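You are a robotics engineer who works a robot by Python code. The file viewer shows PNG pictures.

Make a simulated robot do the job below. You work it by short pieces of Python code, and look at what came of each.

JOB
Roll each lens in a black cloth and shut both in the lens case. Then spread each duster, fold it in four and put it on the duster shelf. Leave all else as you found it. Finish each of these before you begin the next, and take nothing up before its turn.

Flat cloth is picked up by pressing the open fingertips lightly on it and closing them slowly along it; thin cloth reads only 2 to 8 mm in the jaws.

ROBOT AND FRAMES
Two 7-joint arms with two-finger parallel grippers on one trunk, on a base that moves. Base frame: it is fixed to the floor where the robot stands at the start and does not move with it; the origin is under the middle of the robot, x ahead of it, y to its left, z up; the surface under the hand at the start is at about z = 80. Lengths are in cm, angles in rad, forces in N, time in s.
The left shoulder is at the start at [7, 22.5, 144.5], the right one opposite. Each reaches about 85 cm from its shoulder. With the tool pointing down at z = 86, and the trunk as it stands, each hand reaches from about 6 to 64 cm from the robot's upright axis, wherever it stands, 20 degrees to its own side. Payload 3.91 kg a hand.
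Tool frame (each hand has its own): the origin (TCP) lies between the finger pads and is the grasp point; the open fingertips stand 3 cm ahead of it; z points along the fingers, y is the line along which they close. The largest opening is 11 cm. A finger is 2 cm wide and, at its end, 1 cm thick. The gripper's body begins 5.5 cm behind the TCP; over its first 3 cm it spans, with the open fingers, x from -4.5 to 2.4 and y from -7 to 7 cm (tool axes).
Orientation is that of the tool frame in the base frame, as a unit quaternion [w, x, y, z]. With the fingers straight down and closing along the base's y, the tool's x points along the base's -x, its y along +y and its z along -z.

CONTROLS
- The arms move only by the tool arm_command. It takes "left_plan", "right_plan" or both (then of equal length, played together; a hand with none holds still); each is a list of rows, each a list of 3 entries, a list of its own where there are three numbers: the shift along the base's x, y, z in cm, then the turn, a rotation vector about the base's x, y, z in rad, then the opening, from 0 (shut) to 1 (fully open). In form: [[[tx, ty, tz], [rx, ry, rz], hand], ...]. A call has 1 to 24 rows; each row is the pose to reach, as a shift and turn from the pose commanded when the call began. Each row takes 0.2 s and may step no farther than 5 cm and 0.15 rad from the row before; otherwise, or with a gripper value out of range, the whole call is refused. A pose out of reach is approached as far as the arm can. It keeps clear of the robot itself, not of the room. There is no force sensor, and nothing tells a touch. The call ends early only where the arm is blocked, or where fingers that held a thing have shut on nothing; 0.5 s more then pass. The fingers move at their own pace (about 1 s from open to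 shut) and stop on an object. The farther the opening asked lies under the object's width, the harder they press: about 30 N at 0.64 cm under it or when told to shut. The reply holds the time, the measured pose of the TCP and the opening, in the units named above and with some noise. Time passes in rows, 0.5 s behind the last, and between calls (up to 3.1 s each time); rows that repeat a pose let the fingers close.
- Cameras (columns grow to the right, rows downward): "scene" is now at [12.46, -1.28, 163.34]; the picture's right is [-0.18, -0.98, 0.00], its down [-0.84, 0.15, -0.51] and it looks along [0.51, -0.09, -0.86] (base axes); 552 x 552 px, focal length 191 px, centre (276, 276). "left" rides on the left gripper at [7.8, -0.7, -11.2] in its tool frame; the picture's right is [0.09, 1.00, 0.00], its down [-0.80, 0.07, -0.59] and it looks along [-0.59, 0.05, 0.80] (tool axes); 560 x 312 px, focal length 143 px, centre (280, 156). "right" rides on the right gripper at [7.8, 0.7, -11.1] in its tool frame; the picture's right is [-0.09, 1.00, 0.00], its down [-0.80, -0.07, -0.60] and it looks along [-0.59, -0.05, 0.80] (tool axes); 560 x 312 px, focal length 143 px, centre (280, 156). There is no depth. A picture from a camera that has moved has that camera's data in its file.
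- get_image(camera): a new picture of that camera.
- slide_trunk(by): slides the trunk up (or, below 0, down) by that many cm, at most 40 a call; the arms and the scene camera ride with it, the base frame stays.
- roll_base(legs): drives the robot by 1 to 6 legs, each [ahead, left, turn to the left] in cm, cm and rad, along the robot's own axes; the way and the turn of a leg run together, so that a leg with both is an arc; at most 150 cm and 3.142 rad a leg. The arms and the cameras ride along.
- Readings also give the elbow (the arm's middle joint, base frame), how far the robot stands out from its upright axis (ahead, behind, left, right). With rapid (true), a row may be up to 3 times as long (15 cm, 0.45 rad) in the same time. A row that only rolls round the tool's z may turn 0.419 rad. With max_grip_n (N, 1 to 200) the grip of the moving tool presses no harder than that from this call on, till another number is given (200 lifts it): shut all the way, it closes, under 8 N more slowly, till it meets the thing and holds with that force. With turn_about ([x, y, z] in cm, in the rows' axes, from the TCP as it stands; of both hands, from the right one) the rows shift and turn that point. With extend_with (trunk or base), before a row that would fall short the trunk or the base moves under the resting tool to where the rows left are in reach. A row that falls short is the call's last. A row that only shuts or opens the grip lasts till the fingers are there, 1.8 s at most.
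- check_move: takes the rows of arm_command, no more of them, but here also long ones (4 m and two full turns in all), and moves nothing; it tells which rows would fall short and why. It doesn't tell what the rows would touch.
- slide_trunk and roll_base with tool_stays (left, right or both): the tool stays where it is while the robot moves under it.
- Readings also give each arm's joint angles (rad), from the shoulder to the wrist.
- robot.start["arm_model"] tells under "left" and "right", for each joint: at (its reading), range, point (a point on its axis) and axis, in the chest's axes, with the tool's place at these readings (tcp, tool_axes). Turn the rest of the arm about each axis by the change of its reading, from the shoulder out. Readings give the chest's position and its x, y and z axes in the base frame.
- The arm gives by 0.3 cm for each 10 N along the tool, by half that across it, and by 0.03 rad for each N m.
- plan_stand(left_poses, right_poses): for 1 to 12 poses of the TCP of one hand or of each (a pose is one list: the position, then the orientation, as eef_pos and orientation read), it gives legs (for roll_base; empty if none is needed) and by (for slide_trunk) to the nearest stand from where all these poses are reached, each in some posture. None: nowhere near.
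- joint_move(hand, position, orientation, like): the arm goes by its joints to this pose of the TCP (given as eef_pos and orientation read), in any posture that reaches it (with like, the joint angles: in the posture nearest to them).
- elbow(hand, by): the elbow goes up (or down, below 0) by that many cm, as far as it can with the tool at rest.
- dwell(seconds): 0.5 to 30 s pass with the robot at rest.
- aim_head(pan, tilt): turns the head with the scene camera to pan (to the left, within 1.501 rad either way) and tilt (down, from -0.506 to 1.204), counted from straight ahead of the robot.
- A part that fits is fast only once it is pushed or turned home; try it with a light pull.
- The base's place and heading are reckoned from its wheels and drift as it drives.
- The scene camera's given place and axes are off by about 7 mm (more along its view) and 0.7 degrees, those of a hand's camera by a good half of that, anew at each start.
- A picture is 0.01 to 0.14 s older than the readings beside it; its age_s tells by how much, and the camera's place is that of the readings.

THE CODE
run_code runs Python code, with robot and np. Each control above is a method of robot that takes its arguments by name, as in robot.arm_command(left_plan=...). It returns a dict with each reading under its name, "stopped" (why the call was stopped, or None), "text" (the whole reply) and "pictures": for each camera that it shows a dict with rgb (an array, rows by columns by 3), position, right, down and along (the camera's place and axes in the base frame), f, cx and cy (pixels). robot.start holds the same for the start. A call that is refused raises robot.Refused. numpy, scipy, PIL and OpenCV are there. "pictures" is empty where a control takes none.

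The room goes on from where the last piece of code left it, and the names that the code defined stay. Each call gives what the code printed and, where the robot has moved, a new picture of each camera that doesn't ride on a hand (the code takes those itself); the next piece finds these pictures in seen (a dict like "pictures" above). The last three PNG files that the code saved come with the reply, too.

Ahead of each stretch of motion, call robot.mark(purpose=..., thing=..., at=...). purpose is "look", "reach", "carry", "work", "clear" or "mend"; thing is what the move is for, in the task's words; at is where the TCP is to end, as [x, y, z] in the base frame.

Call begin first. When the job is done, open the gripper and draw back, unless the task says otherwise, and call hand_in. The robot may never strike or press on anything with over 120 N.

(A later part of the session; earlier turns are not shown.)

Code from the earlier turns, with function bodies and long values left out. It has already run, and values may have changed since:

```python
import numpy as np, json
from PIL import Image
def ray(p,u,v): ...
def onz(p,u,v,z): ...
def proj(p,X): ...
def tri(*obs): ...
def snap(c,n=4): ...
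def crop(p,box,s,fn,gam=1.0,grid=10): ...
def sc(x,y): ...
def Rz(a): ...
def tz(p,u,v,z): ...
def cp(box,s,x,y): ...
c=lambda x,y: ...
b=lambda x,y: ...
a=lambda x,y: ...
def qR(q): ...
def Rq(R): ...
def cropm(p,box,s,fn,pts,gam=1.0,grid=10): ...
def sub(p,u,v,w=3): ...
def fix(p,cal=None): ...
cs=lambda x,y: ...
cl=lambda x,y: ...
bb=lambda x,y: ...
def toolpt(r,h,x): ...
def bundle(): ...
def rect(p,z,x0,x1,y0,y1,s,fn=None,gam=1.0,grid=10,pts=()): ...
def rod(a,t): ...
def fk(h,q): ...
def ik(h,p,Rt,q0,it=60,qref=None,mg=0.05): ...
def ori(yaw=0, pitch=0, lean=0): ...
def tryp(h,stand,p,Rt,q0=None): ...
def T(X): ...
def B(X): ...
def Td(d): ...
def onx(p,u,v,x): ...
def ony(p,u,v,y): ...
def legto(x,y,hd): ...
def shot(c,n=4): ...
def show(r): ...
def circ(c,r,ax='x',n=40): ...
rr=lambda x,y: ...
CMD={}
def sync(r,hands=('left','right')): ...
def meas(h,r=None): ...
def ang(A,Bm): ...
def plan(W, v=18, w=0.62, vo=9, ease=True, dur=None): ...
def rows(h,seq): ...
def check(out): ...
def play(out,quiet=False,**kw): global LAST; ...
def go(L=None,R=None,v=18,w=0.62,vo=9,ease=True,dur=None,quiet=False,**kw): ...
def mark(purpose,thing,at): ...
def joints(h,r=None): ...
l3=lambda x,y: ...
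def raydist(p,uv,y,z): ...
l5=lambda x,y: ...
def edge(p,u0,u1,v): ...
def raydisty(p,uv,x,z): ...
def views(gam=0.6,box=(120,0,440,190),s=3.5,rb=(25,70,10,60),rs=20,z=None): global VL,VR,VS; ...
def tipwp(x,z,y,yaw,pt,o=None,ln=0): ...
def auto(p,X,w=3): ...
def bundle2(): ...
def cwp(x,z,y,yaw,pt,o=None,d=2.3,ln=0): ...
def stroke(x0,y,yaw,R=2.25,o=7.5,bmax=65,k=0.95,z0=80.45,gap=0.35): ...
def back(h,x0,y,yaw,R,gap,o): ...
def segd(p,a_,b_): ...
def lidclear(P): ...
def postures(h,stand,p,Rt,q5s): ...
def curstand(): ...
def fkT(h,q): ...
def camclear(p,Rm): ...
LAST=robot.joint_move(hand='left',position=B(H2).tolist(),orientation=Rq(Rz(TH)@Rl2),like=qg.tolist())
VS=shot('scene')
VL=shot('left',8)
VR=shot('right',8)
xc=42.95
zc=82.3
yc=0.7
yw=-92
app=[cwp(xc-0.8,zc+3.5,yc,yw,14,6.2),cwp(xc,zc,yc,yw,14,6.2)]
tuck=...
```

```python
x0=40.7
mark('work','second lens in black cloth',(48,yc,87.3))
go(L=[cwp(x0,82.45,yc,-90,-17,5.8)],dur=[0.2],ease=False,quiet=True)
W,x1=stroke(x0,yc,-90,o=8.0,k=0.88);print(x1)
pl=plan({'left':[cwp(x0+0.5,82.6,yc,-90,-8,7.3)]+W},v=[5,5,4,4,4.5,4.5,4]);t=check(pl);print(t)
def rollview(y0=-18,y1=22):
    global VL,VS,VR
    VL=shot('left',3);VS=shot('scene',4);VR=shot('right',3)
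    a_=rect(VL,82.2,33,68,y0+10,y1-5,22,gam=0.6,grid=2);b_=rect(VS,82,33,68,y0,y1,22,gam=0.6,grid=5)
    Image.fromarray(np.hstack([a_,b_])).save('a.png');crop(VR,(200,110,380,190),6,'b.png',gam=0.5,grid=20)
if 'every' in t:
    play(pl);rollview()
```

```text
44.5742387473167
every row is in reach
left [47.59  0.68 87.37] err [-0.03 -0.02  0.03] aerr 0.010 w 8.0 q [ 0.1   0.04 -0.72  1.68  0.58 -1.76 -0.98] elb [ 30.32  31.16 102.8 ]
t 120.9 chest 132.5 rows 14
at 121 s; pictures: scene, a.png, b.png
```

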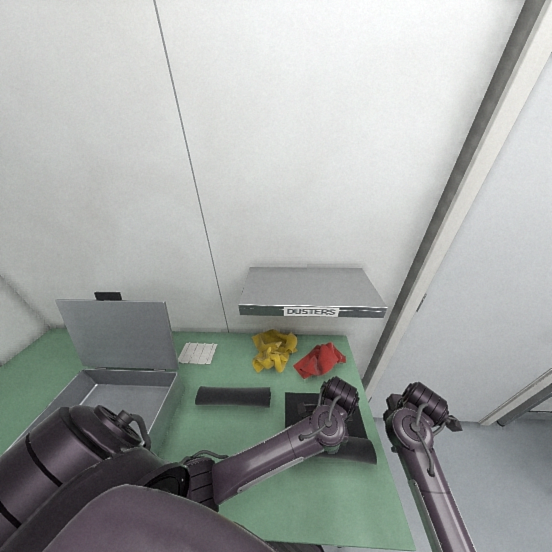

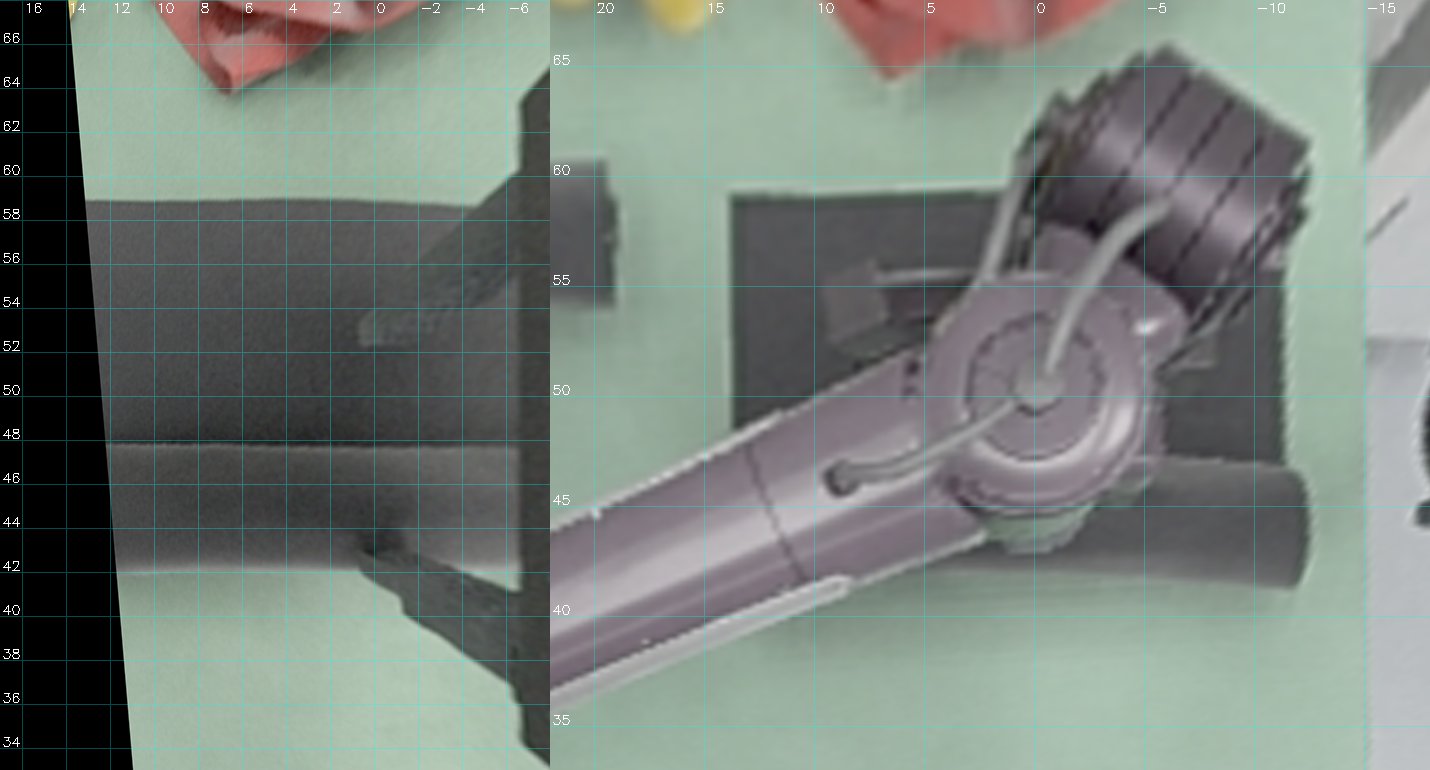

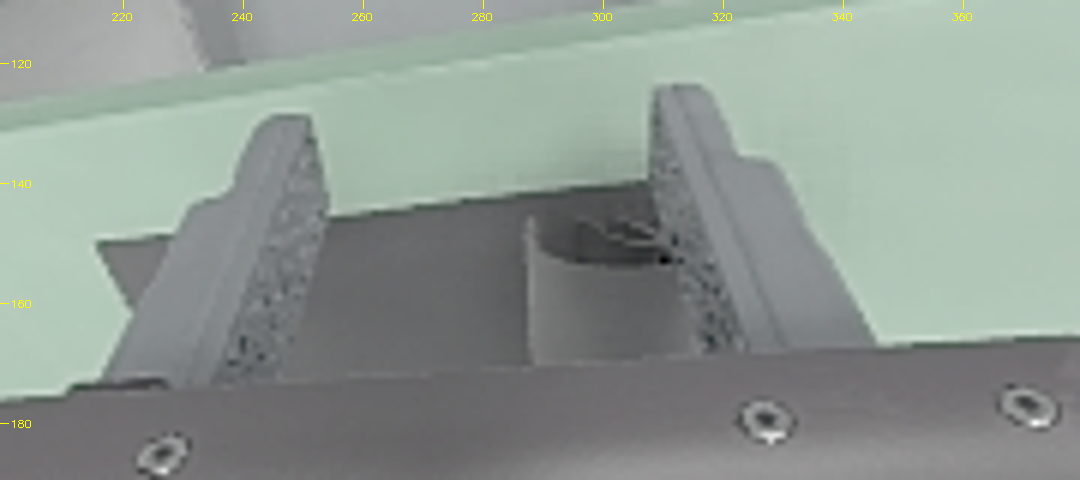

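```python
def dostroke(x0,gap,bmax=64,o=8.5,k=0.87,R=2.3,extra=[]):
    W,x1=stroke(x0,yc,-90,R=R,o=o,k=k,gap=gap,bmax=bmax);print('expect',x1)
    mark('work','second lens in black cloth',W[-1][0])
    pl=plan({'left':back('left',x0,yc,-90,R,gap,o)+W+extra},v=[8,9,9,5,4,4.5,4.5,4]+[7]*len(extra));t=check(pl);print(t)
    if 'every' in t: play(pl);rollview()
dostroke(44.9,1.0)
```

```text
expect 48.78813845327401
every row is in reach
!! time_s: 122.5
left_eef_pos: [41.9, -19.49, 86.85]
left_orientation: [-0.029, 0.848, 0.529, -0.024]
left_width: 8.51
left_joint angles: [0.059, -0.007, -0.665, 1.669, 0.543, -1.77, -1.004]
left_elbow: [38.8, 15.2, 102.6]
right_eef_pos: [35.21, -35.5, 88.98]
right_orientation: [0.016, -0.5, 0.866, -0.019]
right_width: 6.05
right_joint angles: [0.178, 0.07, -0.456, 1.623, 0.836, -1.765, -2.32]
right_elbow: [6.3, -15.8, 103.3]
left joints allow a turn about the tool's z of: [2.618, -0.349]
trunk travel left (down, up): [-82.2, 11.8]
robot x, y, heading: [15.85, 10.03, -0.892]
stands out: [53.0, 26.0, 29.0, 30.0]
chest position: [16.15, 9.61, 132.43]
chest axes: [[0.6277, -0.7784, -0.0038], [0.7784, 0.6277, 0.0007], [0.0018, -0.0034, 1.0]]
head pan, tilt: [0.499, 0.579]
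stopped in row 6 (left hand): the arm was blocked; the commanded pose is now the measured one
at 123 s; pictures: scene, a.png, b.png
```

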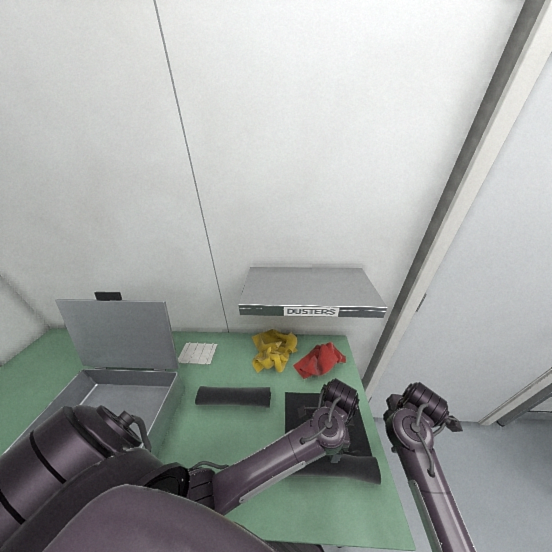

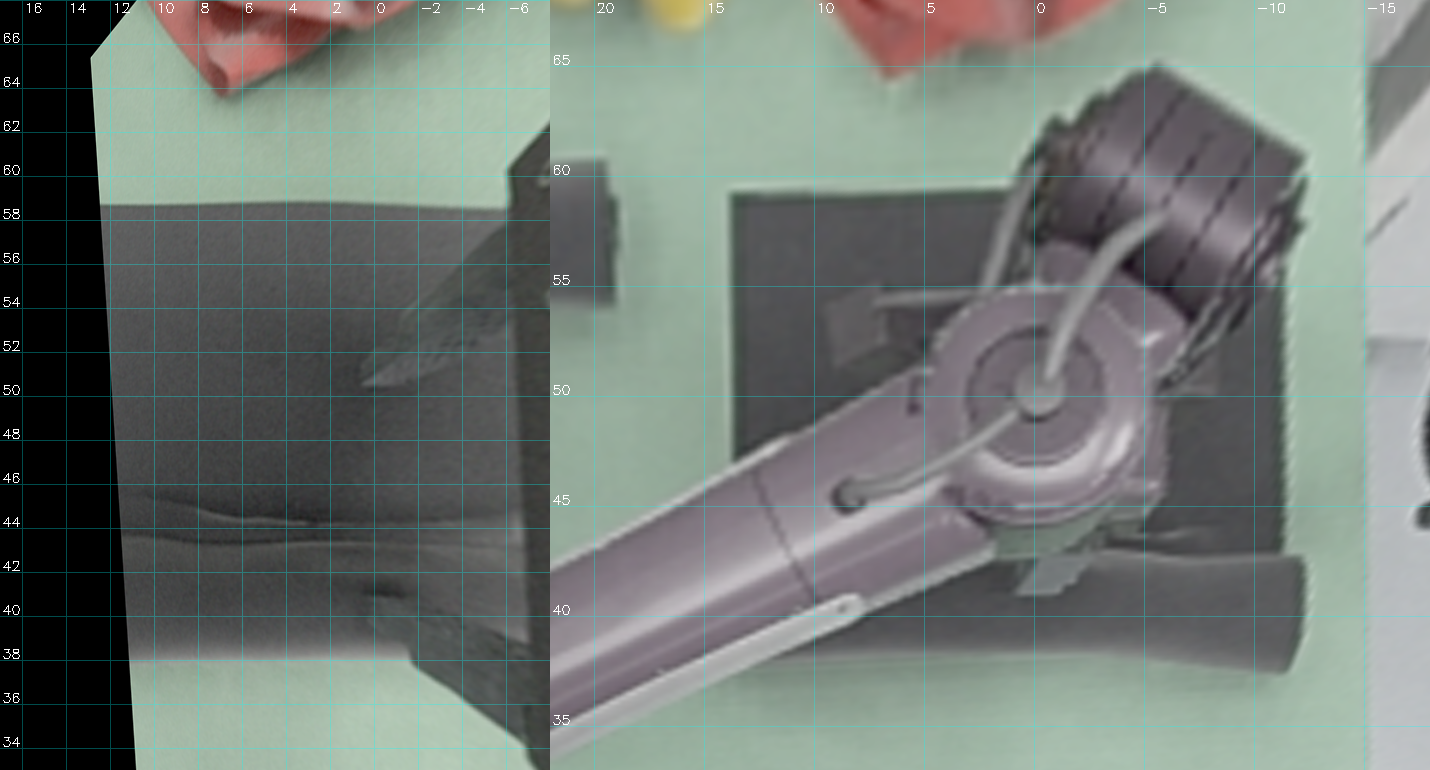

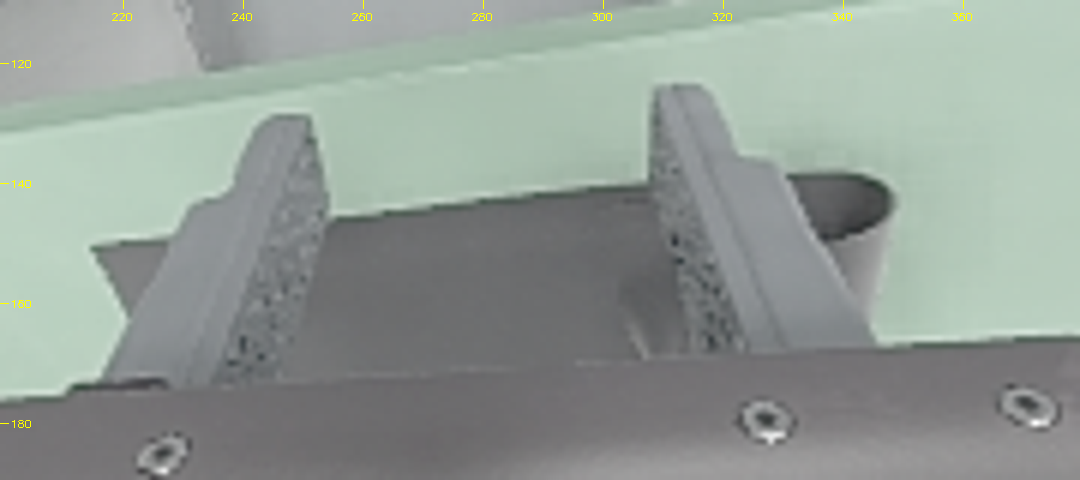

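```python
p=CMD['left'][0];print(p)
mark('mend','second lens in black cloth',(40,yc,88.6))
go(L=[(p+[0.1,0,1.3],ori(-90,0),8.0),((40.3,yc,88.6),ori(-90,10),7.0)],v=[5,8])
VL=shot('left',6);rect(VL,82.2,32,52,-8,16,40,'a.png',gam=0.6,grid=1);crop(VL,(220,0,360,170),6,'b.png',gam=0.5)
```

```text
[46.21  0.19 86.85]
left [41.05  0.8  88.61] err [0.75 0.1  0.01] aerr 0.009 w 6.91 q [ 0.24  0.25 -1.21  1.83  0.83 -1.75 -0.73] elb [ 35.56  34.84 104.2 ]
t 125.3 chest 132.67 rows 8
at 125 s; pictures: scene, a.png, b.png
```

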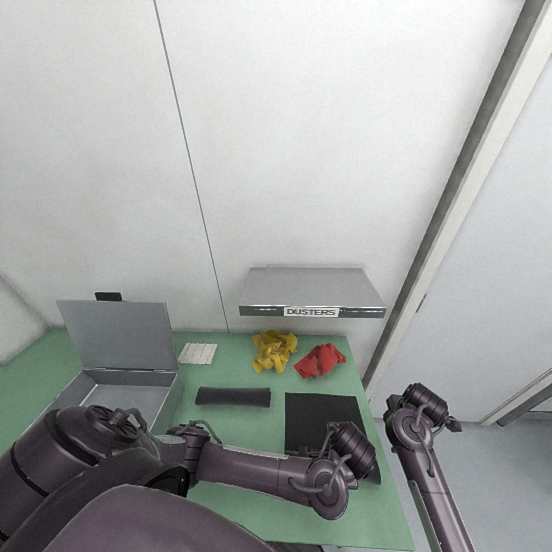

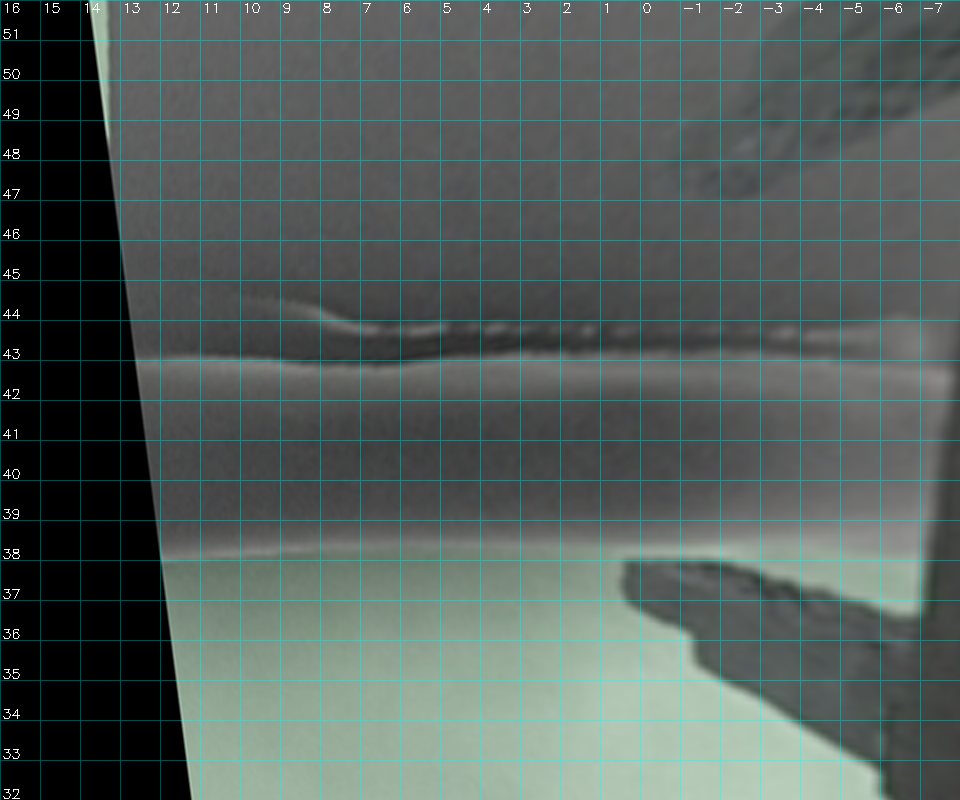

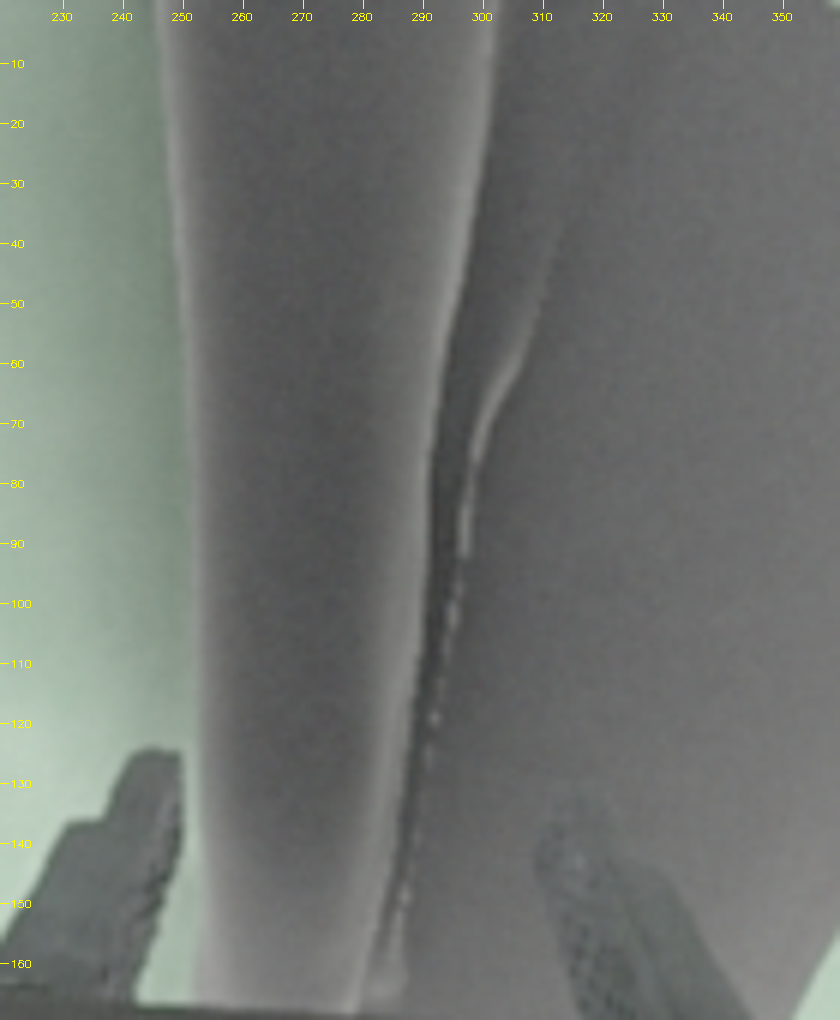

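```python
sync(LAST,['left'])
def back(h,x0,y,yaw,R,gap,o):
    p=CMD[h][0];xn=p[0]-CMD[h][2]/2;Rm=ori(yaw)
    xb=x0-R-gap
    return [(((xn+xb)/2-0.2+o/2,y,p[2]+0.35),Rm,o),((xb+o/2,y,p[2]-0.6),Rm,o)]
x0=40.55
W,x1=stroke(x0,yc,-90,o=8.0,k=0.92,bmax=52,gap=0.5);print(x1)
mark('work','second lens in black cloth',W[-1][0])
pl=plan({'left':[((W[0][0][0],yc,86),ori(-90,3),8.0)]+W},v=[7,7,4,4,4.5,4.5,4]);t=check(pl);print(t)
if 'every' in t: play(pl);rollview()
```

```text
44.130672406846685
every row is in reach
left [46.69  0.67 87.05] err [-0.05 -0.03 -0.02] aerr 0.006 w 8.03 q [ 0.11  0.06 -0.78  1.67  0.7  -1.75 -1.04] elb [ 30.64  31.42 103.  ]
t 128.5 chest 132.67 rows 14
at 128 s; pictures: scene, a.png, b.png
```

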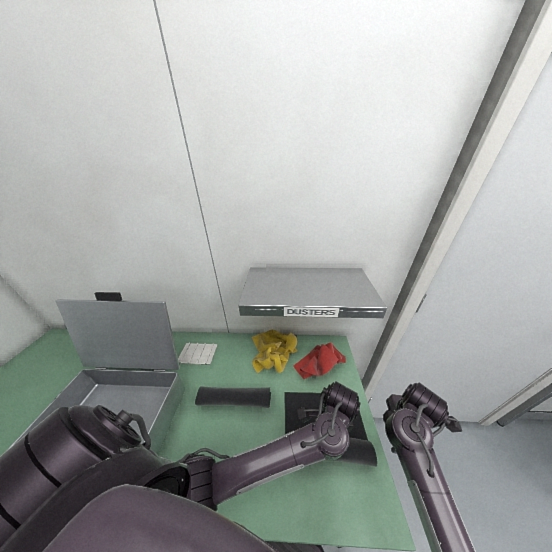

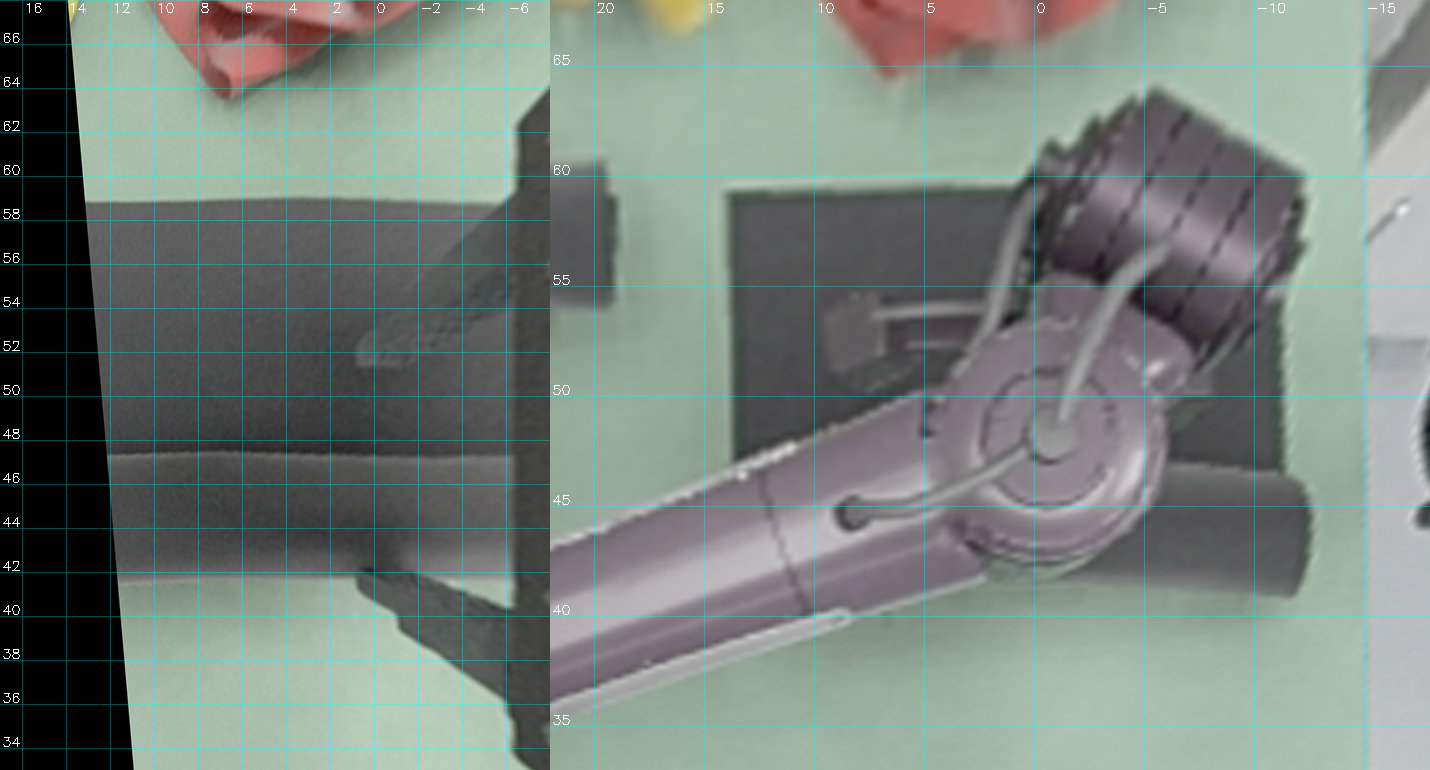

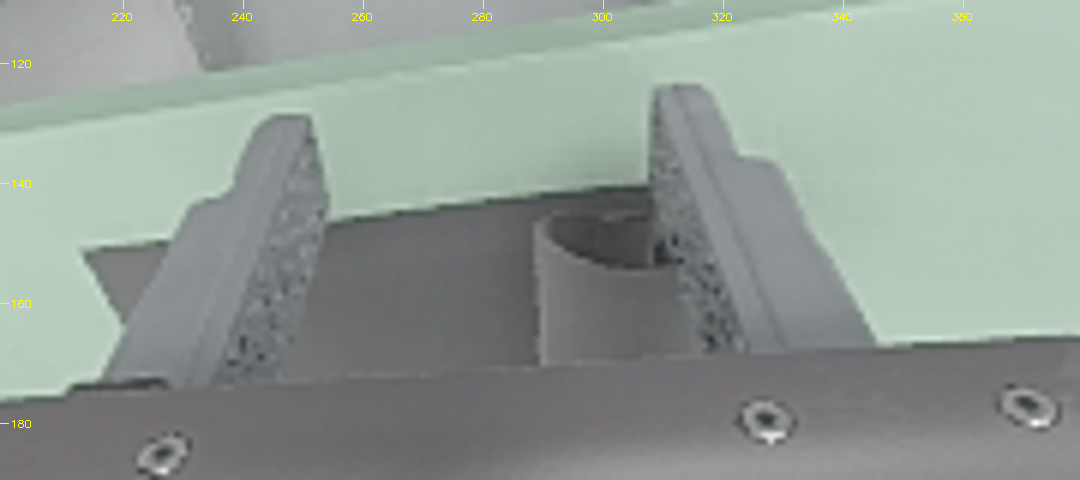

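```python
def back(h,x0,y,yaw,R,gap,o):
    Rm=ori(yaw);zc_=80.05+R;Q=R+gap
    return [((x0-Q*np.cos(b_)+o/2,y,zc_+Q*np.sin(b_)+3),Rm,o) for b_ in np.radians([40,10])]
def dostroke(x0,gap,bmax=50,o=8.0,k=0.92,R=2.3,extra=[],thing='second lens in black cloth'):
    W,x1=stroke(x0,yc,-90,R=R,o=o,k=k,gap=gap,bmax=bmax);print('expect',x1)
    mark('work',thing,W[-1][0])
    pl=plan({'left':back('left',x0,yc,-90,R,gap,o)+W+extra},v=[5,6,7,4,4,4.5,4.5,4]+[7]*len(extra));t=check(pl);print(t)
    if 'every' in t: play(pl);rollview()
dostroke(44.15,0.55)
```

```text
expect 47.74455834860999
every row is in reach
left [50.22  0.66 87.12] err [-0.04 -0.04  0.01] aerr 0.006 w 8.03 q [ 0.14  0.02 -0.67  1.61  0.64 -1.74 -1.09] elb [ 31.1   29.98 103.2 ]
t 131.5 chest 132.67 rows 14
at 132 s; pictures: scene, a.png, b.png
```

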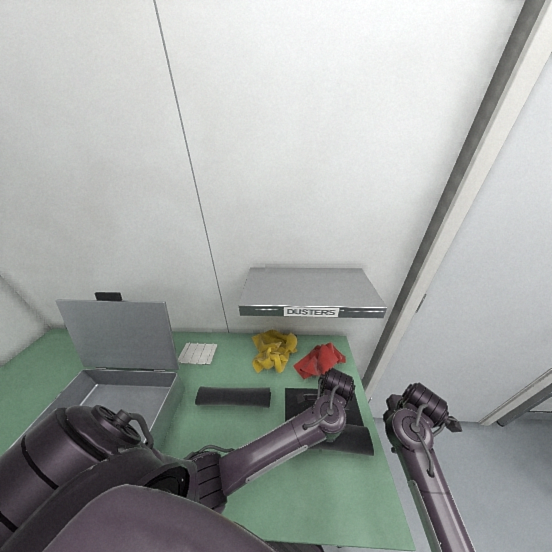

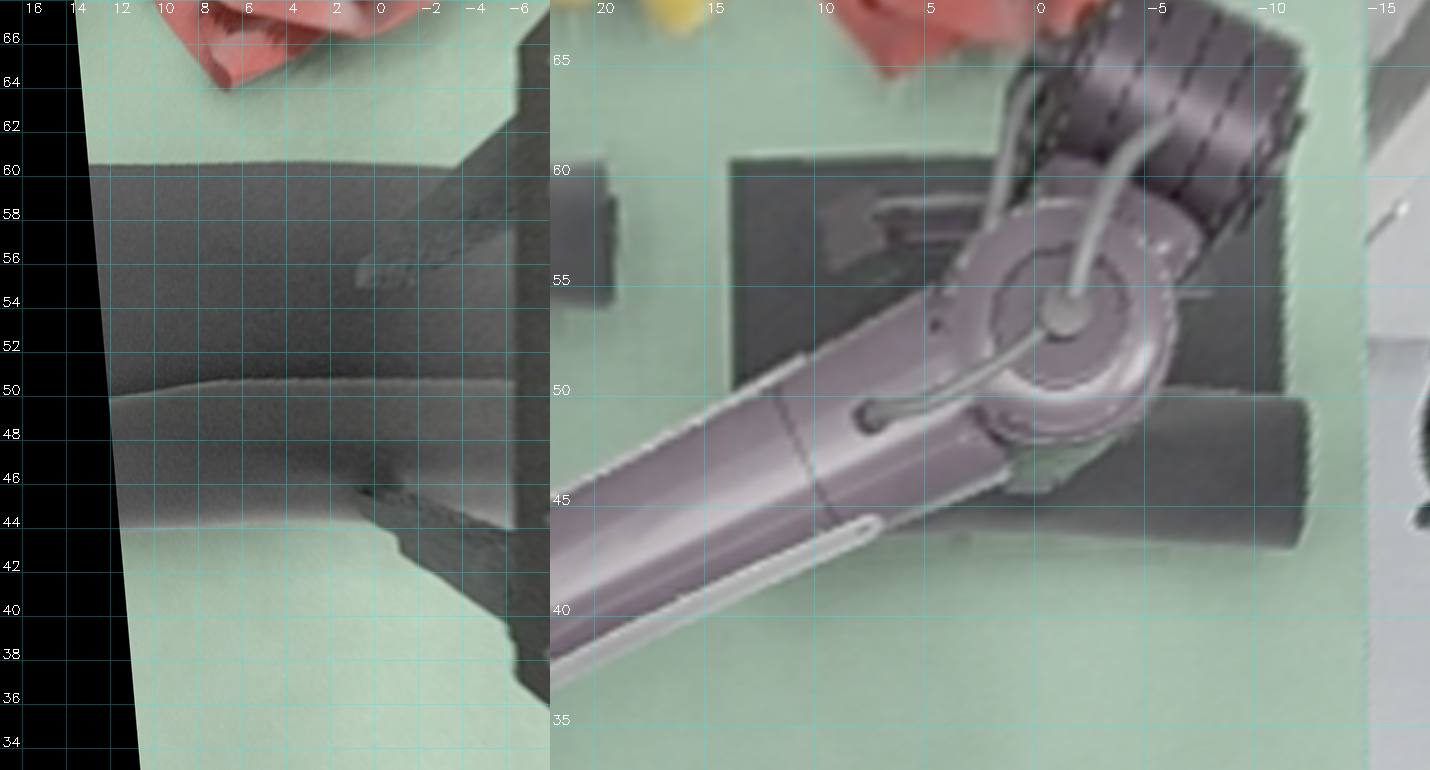

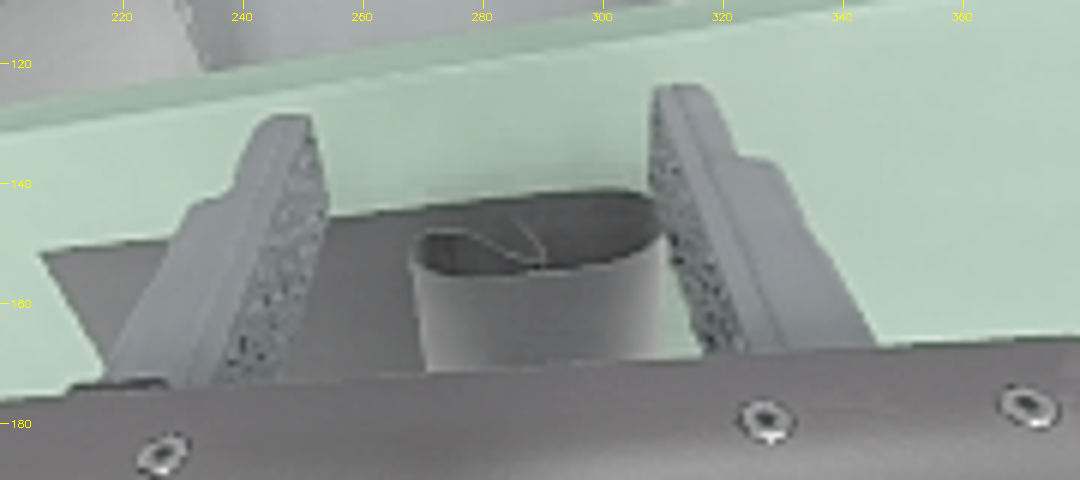

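```python
xc=48.3;zc=82.3
app=[((48.6,yc,87.6),ori(-90,3),8.6),cwp(xc-0.3,zc+1.5,yc,-90,6,8.8),cwp(xc-0.1,zc,yc,-90,6,8.6)]
tight=[cwp(xc-0.3,zc+1.0,yc,-90,-2),cwp(xc-2.0,zc+0.9,yc,-90,-12),cwp(xc-3.8,zc+0.35,yc,-90,-18),cwp(xc-4.3,zc+0.15,yc,-90,-18)]
print(check(plan({'left':app+tight})))
mark('work','second lens in black cloth',tight[-1][0])
go(L=app+[cwp(xc,zc,yc,-90,6,5.4)],v=6,vo=4,quiet=True)
go(L=[(None,None,0)],dur=[0.2],ease=False,max_grip_n=15)
rollview()
```

```text
every row is in reach
left [48.04  0.65 84.58] err [-0.02 -0.05 -0.01] aerr 0.006 w 4.29 q [ 0.1   0.08 -0.81  1.62  0.67 -1.61 -0.98] elb [ 30.57  32.05 103.  ]
t 138.9 chest 132.67 rows 1
at 139 s; pictures: scene, a.png, b.png
```

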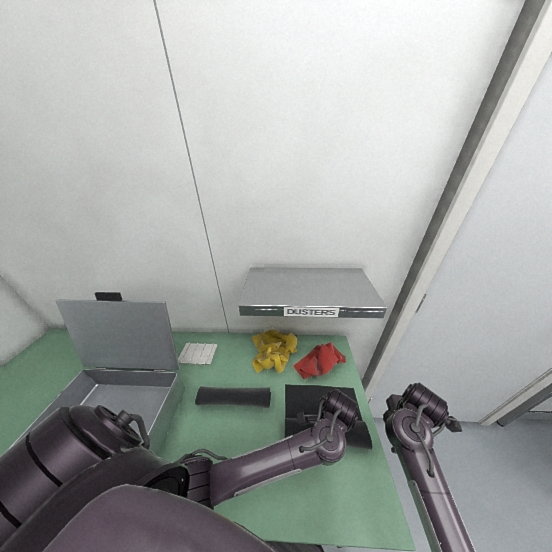

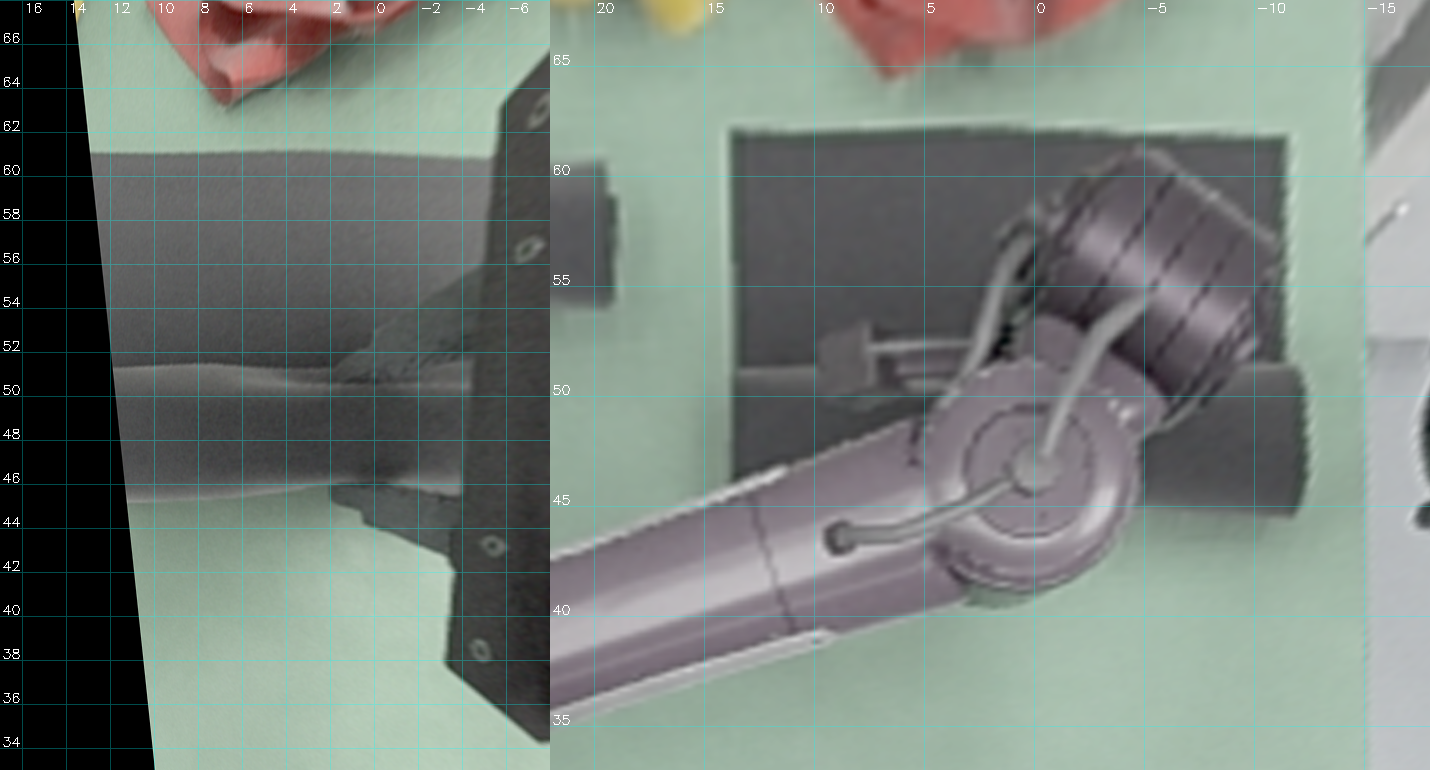

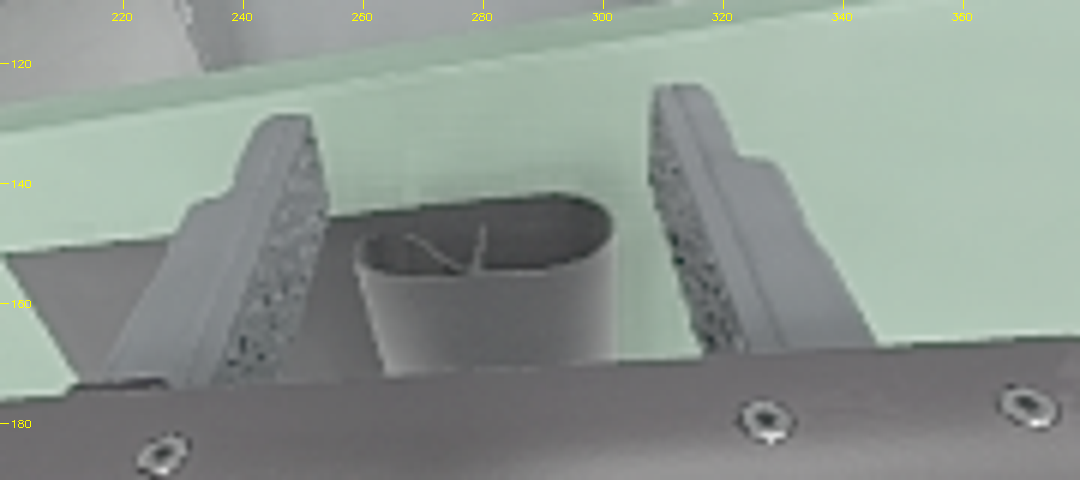

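```python
for ptm in(-28,-24,-20):
    turn=[cwp(xc-0.1,zc+0.1,yc,-90,-8),cwp(xc-0.3,zc+0.15,yc,-90,ptm)]
    t=check(plan({'left':turn}));print(ptm,t)
    if 'every' in t:break
mark('work','second lens in black cloth',(54,yc,87))
go(L=turn,w=0.45)
go(L=[cwp(xc-0.3,zc+0.15,yc,-90,ptm,5.6)],dur=[0.2],ease=False,quiet=True)
x0=xc-0.3
W,x1=stroke(x0,yc,-90,o=8.5,k=0.88,gap=0.9,bmax=55);print(x1)
pl=plan({'left':[cwp(x0+0.4,82.9,yc,-90,-10,7.6)]+W},v=[5,5,4,4,4.5,4.5,4]);t=check(pl);print(t)
if 'every' in t: play(pl);rollview()
```

```text
-28 left hand would fall short: row 6, 7 (row 6: the arm would meet the robot's body; short by 0.2 cm and 0.087 rad; another posture of the arm reaches the last pose; with extend_with the robot looks for a place from which the rows are in reach)
-24 every row is in reach
left [48.91  0.66 84.52] err [-0.03 -0.04 -0.03] aerr 0.031 w 4.29 q [ 0.31 -0.12 -0.58  1.21  1.18 -2.   -1.74] elb [ 33.82  24.19 104.9 ]
t 141.7 chest 132.55 rows 8
51.52866355542182
every row is in reach
left [54.44  0.66 87.16] err [-0.04 -0.04  0.02] aerr 0.026 w 8.51 q [ 0.3  -0.02 -0.72  1.41  1.17 -1.75 -1.58] elb [ 34.74  26.94 104.5 ]
t 145.7 chest 132.63 rows 14
at 146 s; pictures: scene, a.png, b.png
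```

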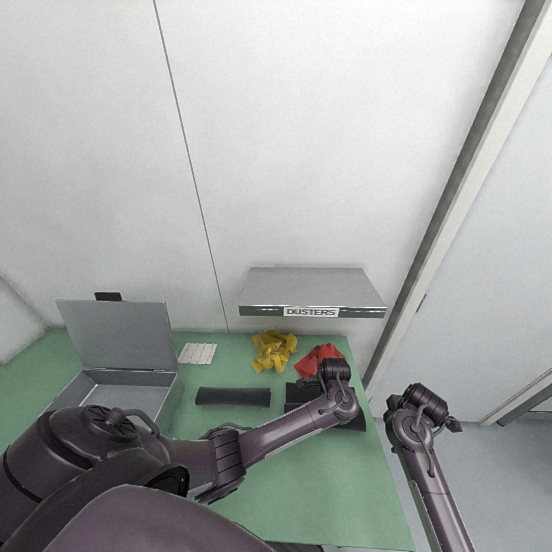

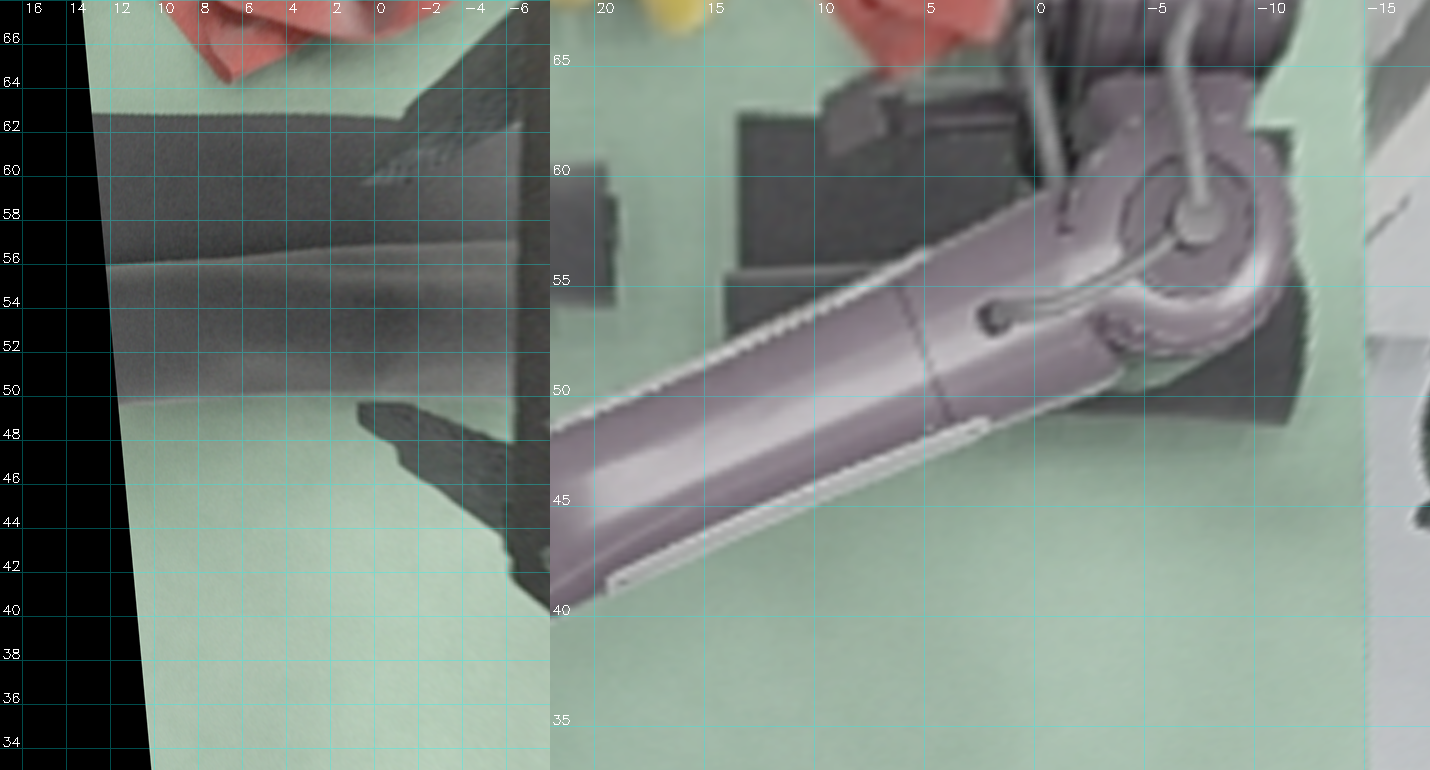

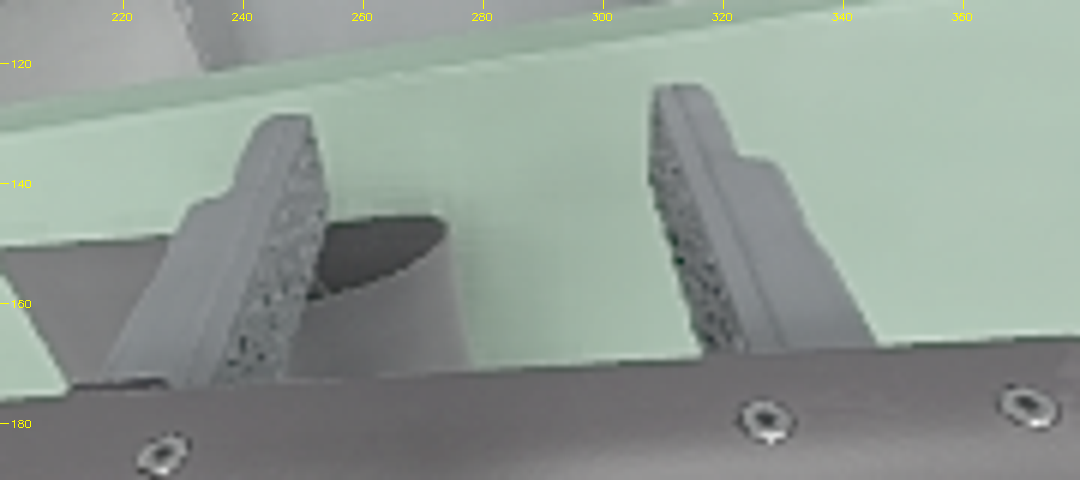

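```python
sync(LAST,['left'])
x0=52.7
W,x1=stroke(x0,yc,-90,R=2.35,o=9.0,k=0.97,gap=0.6,bmax=55);print(x1)
mark('work','second lens in black cloth',W[-1][0])
pl=plan({'left':[((49.6+4.5,yc,86.6),ori(-90),9.0)]+W},v=[6,8,4,3.5,4,4,3.5],w=0.3);t=check(pl);print(t)
if 'every' in t: play(pl);rollview()
```

```text
56.77966291645658
every row is in reach
left [59.91  0.71 87.29] err [-0.02  0.01 -0.04] aerr 0.008 w 9.02 q [ 0.31 -0.07 -0.43  1.36  0.53 -1.69 -1.21] elb [ 34.62  25.56 104.8 ]
t 150.1 chest 132.66 rows 15
at 150 s; pictures: scene, a.png, b.png
```

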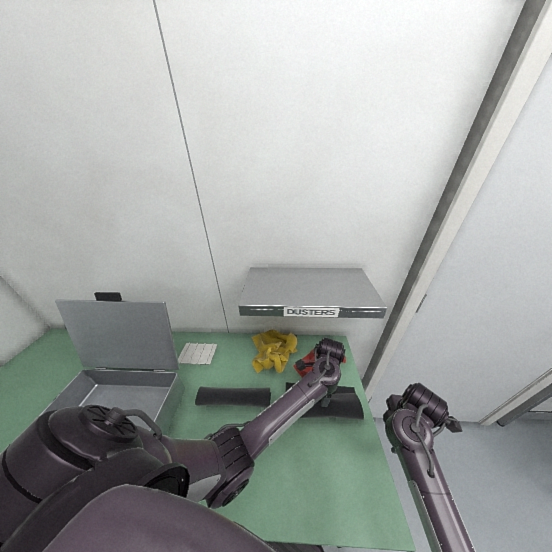

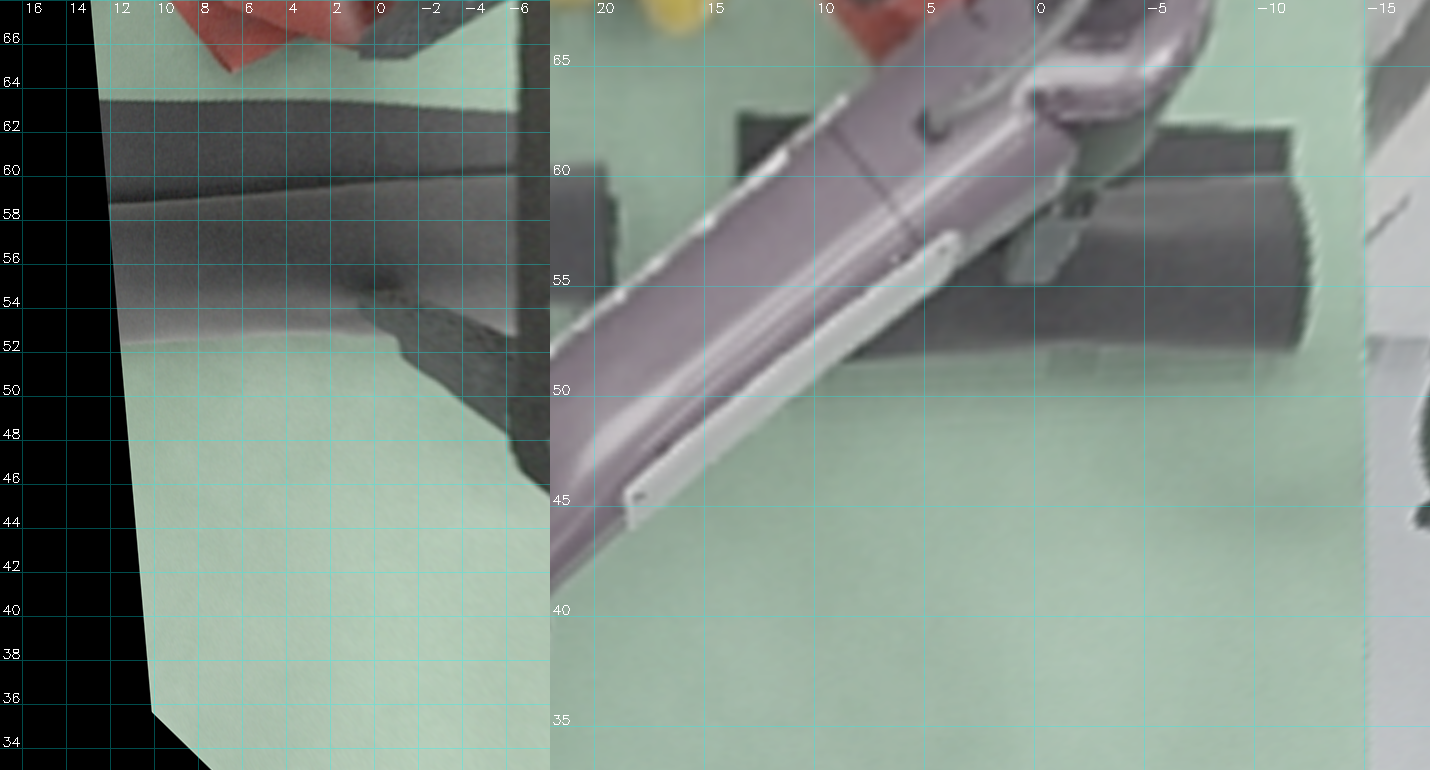

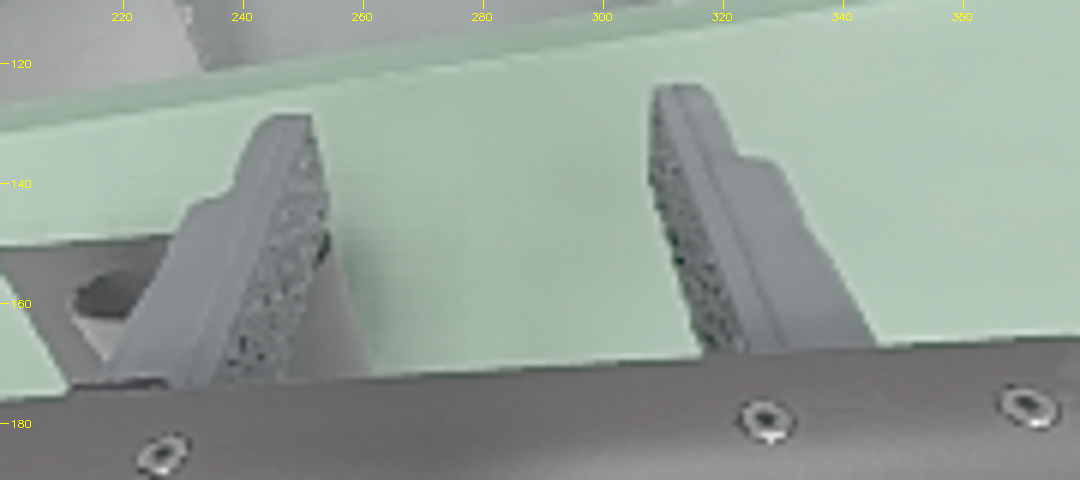

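```python
xc=56.5;zc=82.35;yw=-88
app=[((57.6,yc,88.0),ori(-90,3),9.0),cwp(xc-0.3,zc+1.8,yc,yw,8,9.0),cwp(xc,zc,yc,yw,10,8.6),cwp(xc,zc,yc,yw,10,5.4)]
tight=[cwp(xc-0.5,zc+1.2,yc,-89,2),cwp(xc-3.5,zc+1.2,yc,-90,-8),cwp(xc-7,zc+0.45,yc,-90,-16),cwp(xc-8,zc+0.15,yc,-90,-16)]
t=check(plan({'left':app+tight}));print(t)
if 'every' in t:
    mark('work','second lens in black cloth',tight[-1][0])
    go(L=app,v=6,vo=4,quiet=True)
    go(L=[(None,None,0)],dur=[0.2],ease=False,max_grip_n=15)
    if LAST['left_width']>4.3: go(L=tight,v=6,w=0.45)
    rollview()
```

```text
every row is in reach
left [56.09  0.67 84.58] err [-0.01 -0.03 -0.04] aerr 0.007 w 4.42 q [ 0.19  0.02 -0.65  1.47  0.61 -1.52 -1.05] elb [ 32.56  29.45 103.5 ]
t 160.5 chest 132.66 rows 1
left [49.13  0.68 84.69] err [-0.   -0.02 -0.02] aerr 0.006 w 4.38 q [ 0.17 -0.13 -0.48  1.41  0.73 -1.84 -1.34] elb [ 30.01  25.71 103.8 ]
t 163.2 chest 132.67 rows 10
at 163 s; pictures: scene, a.png, b.png
```

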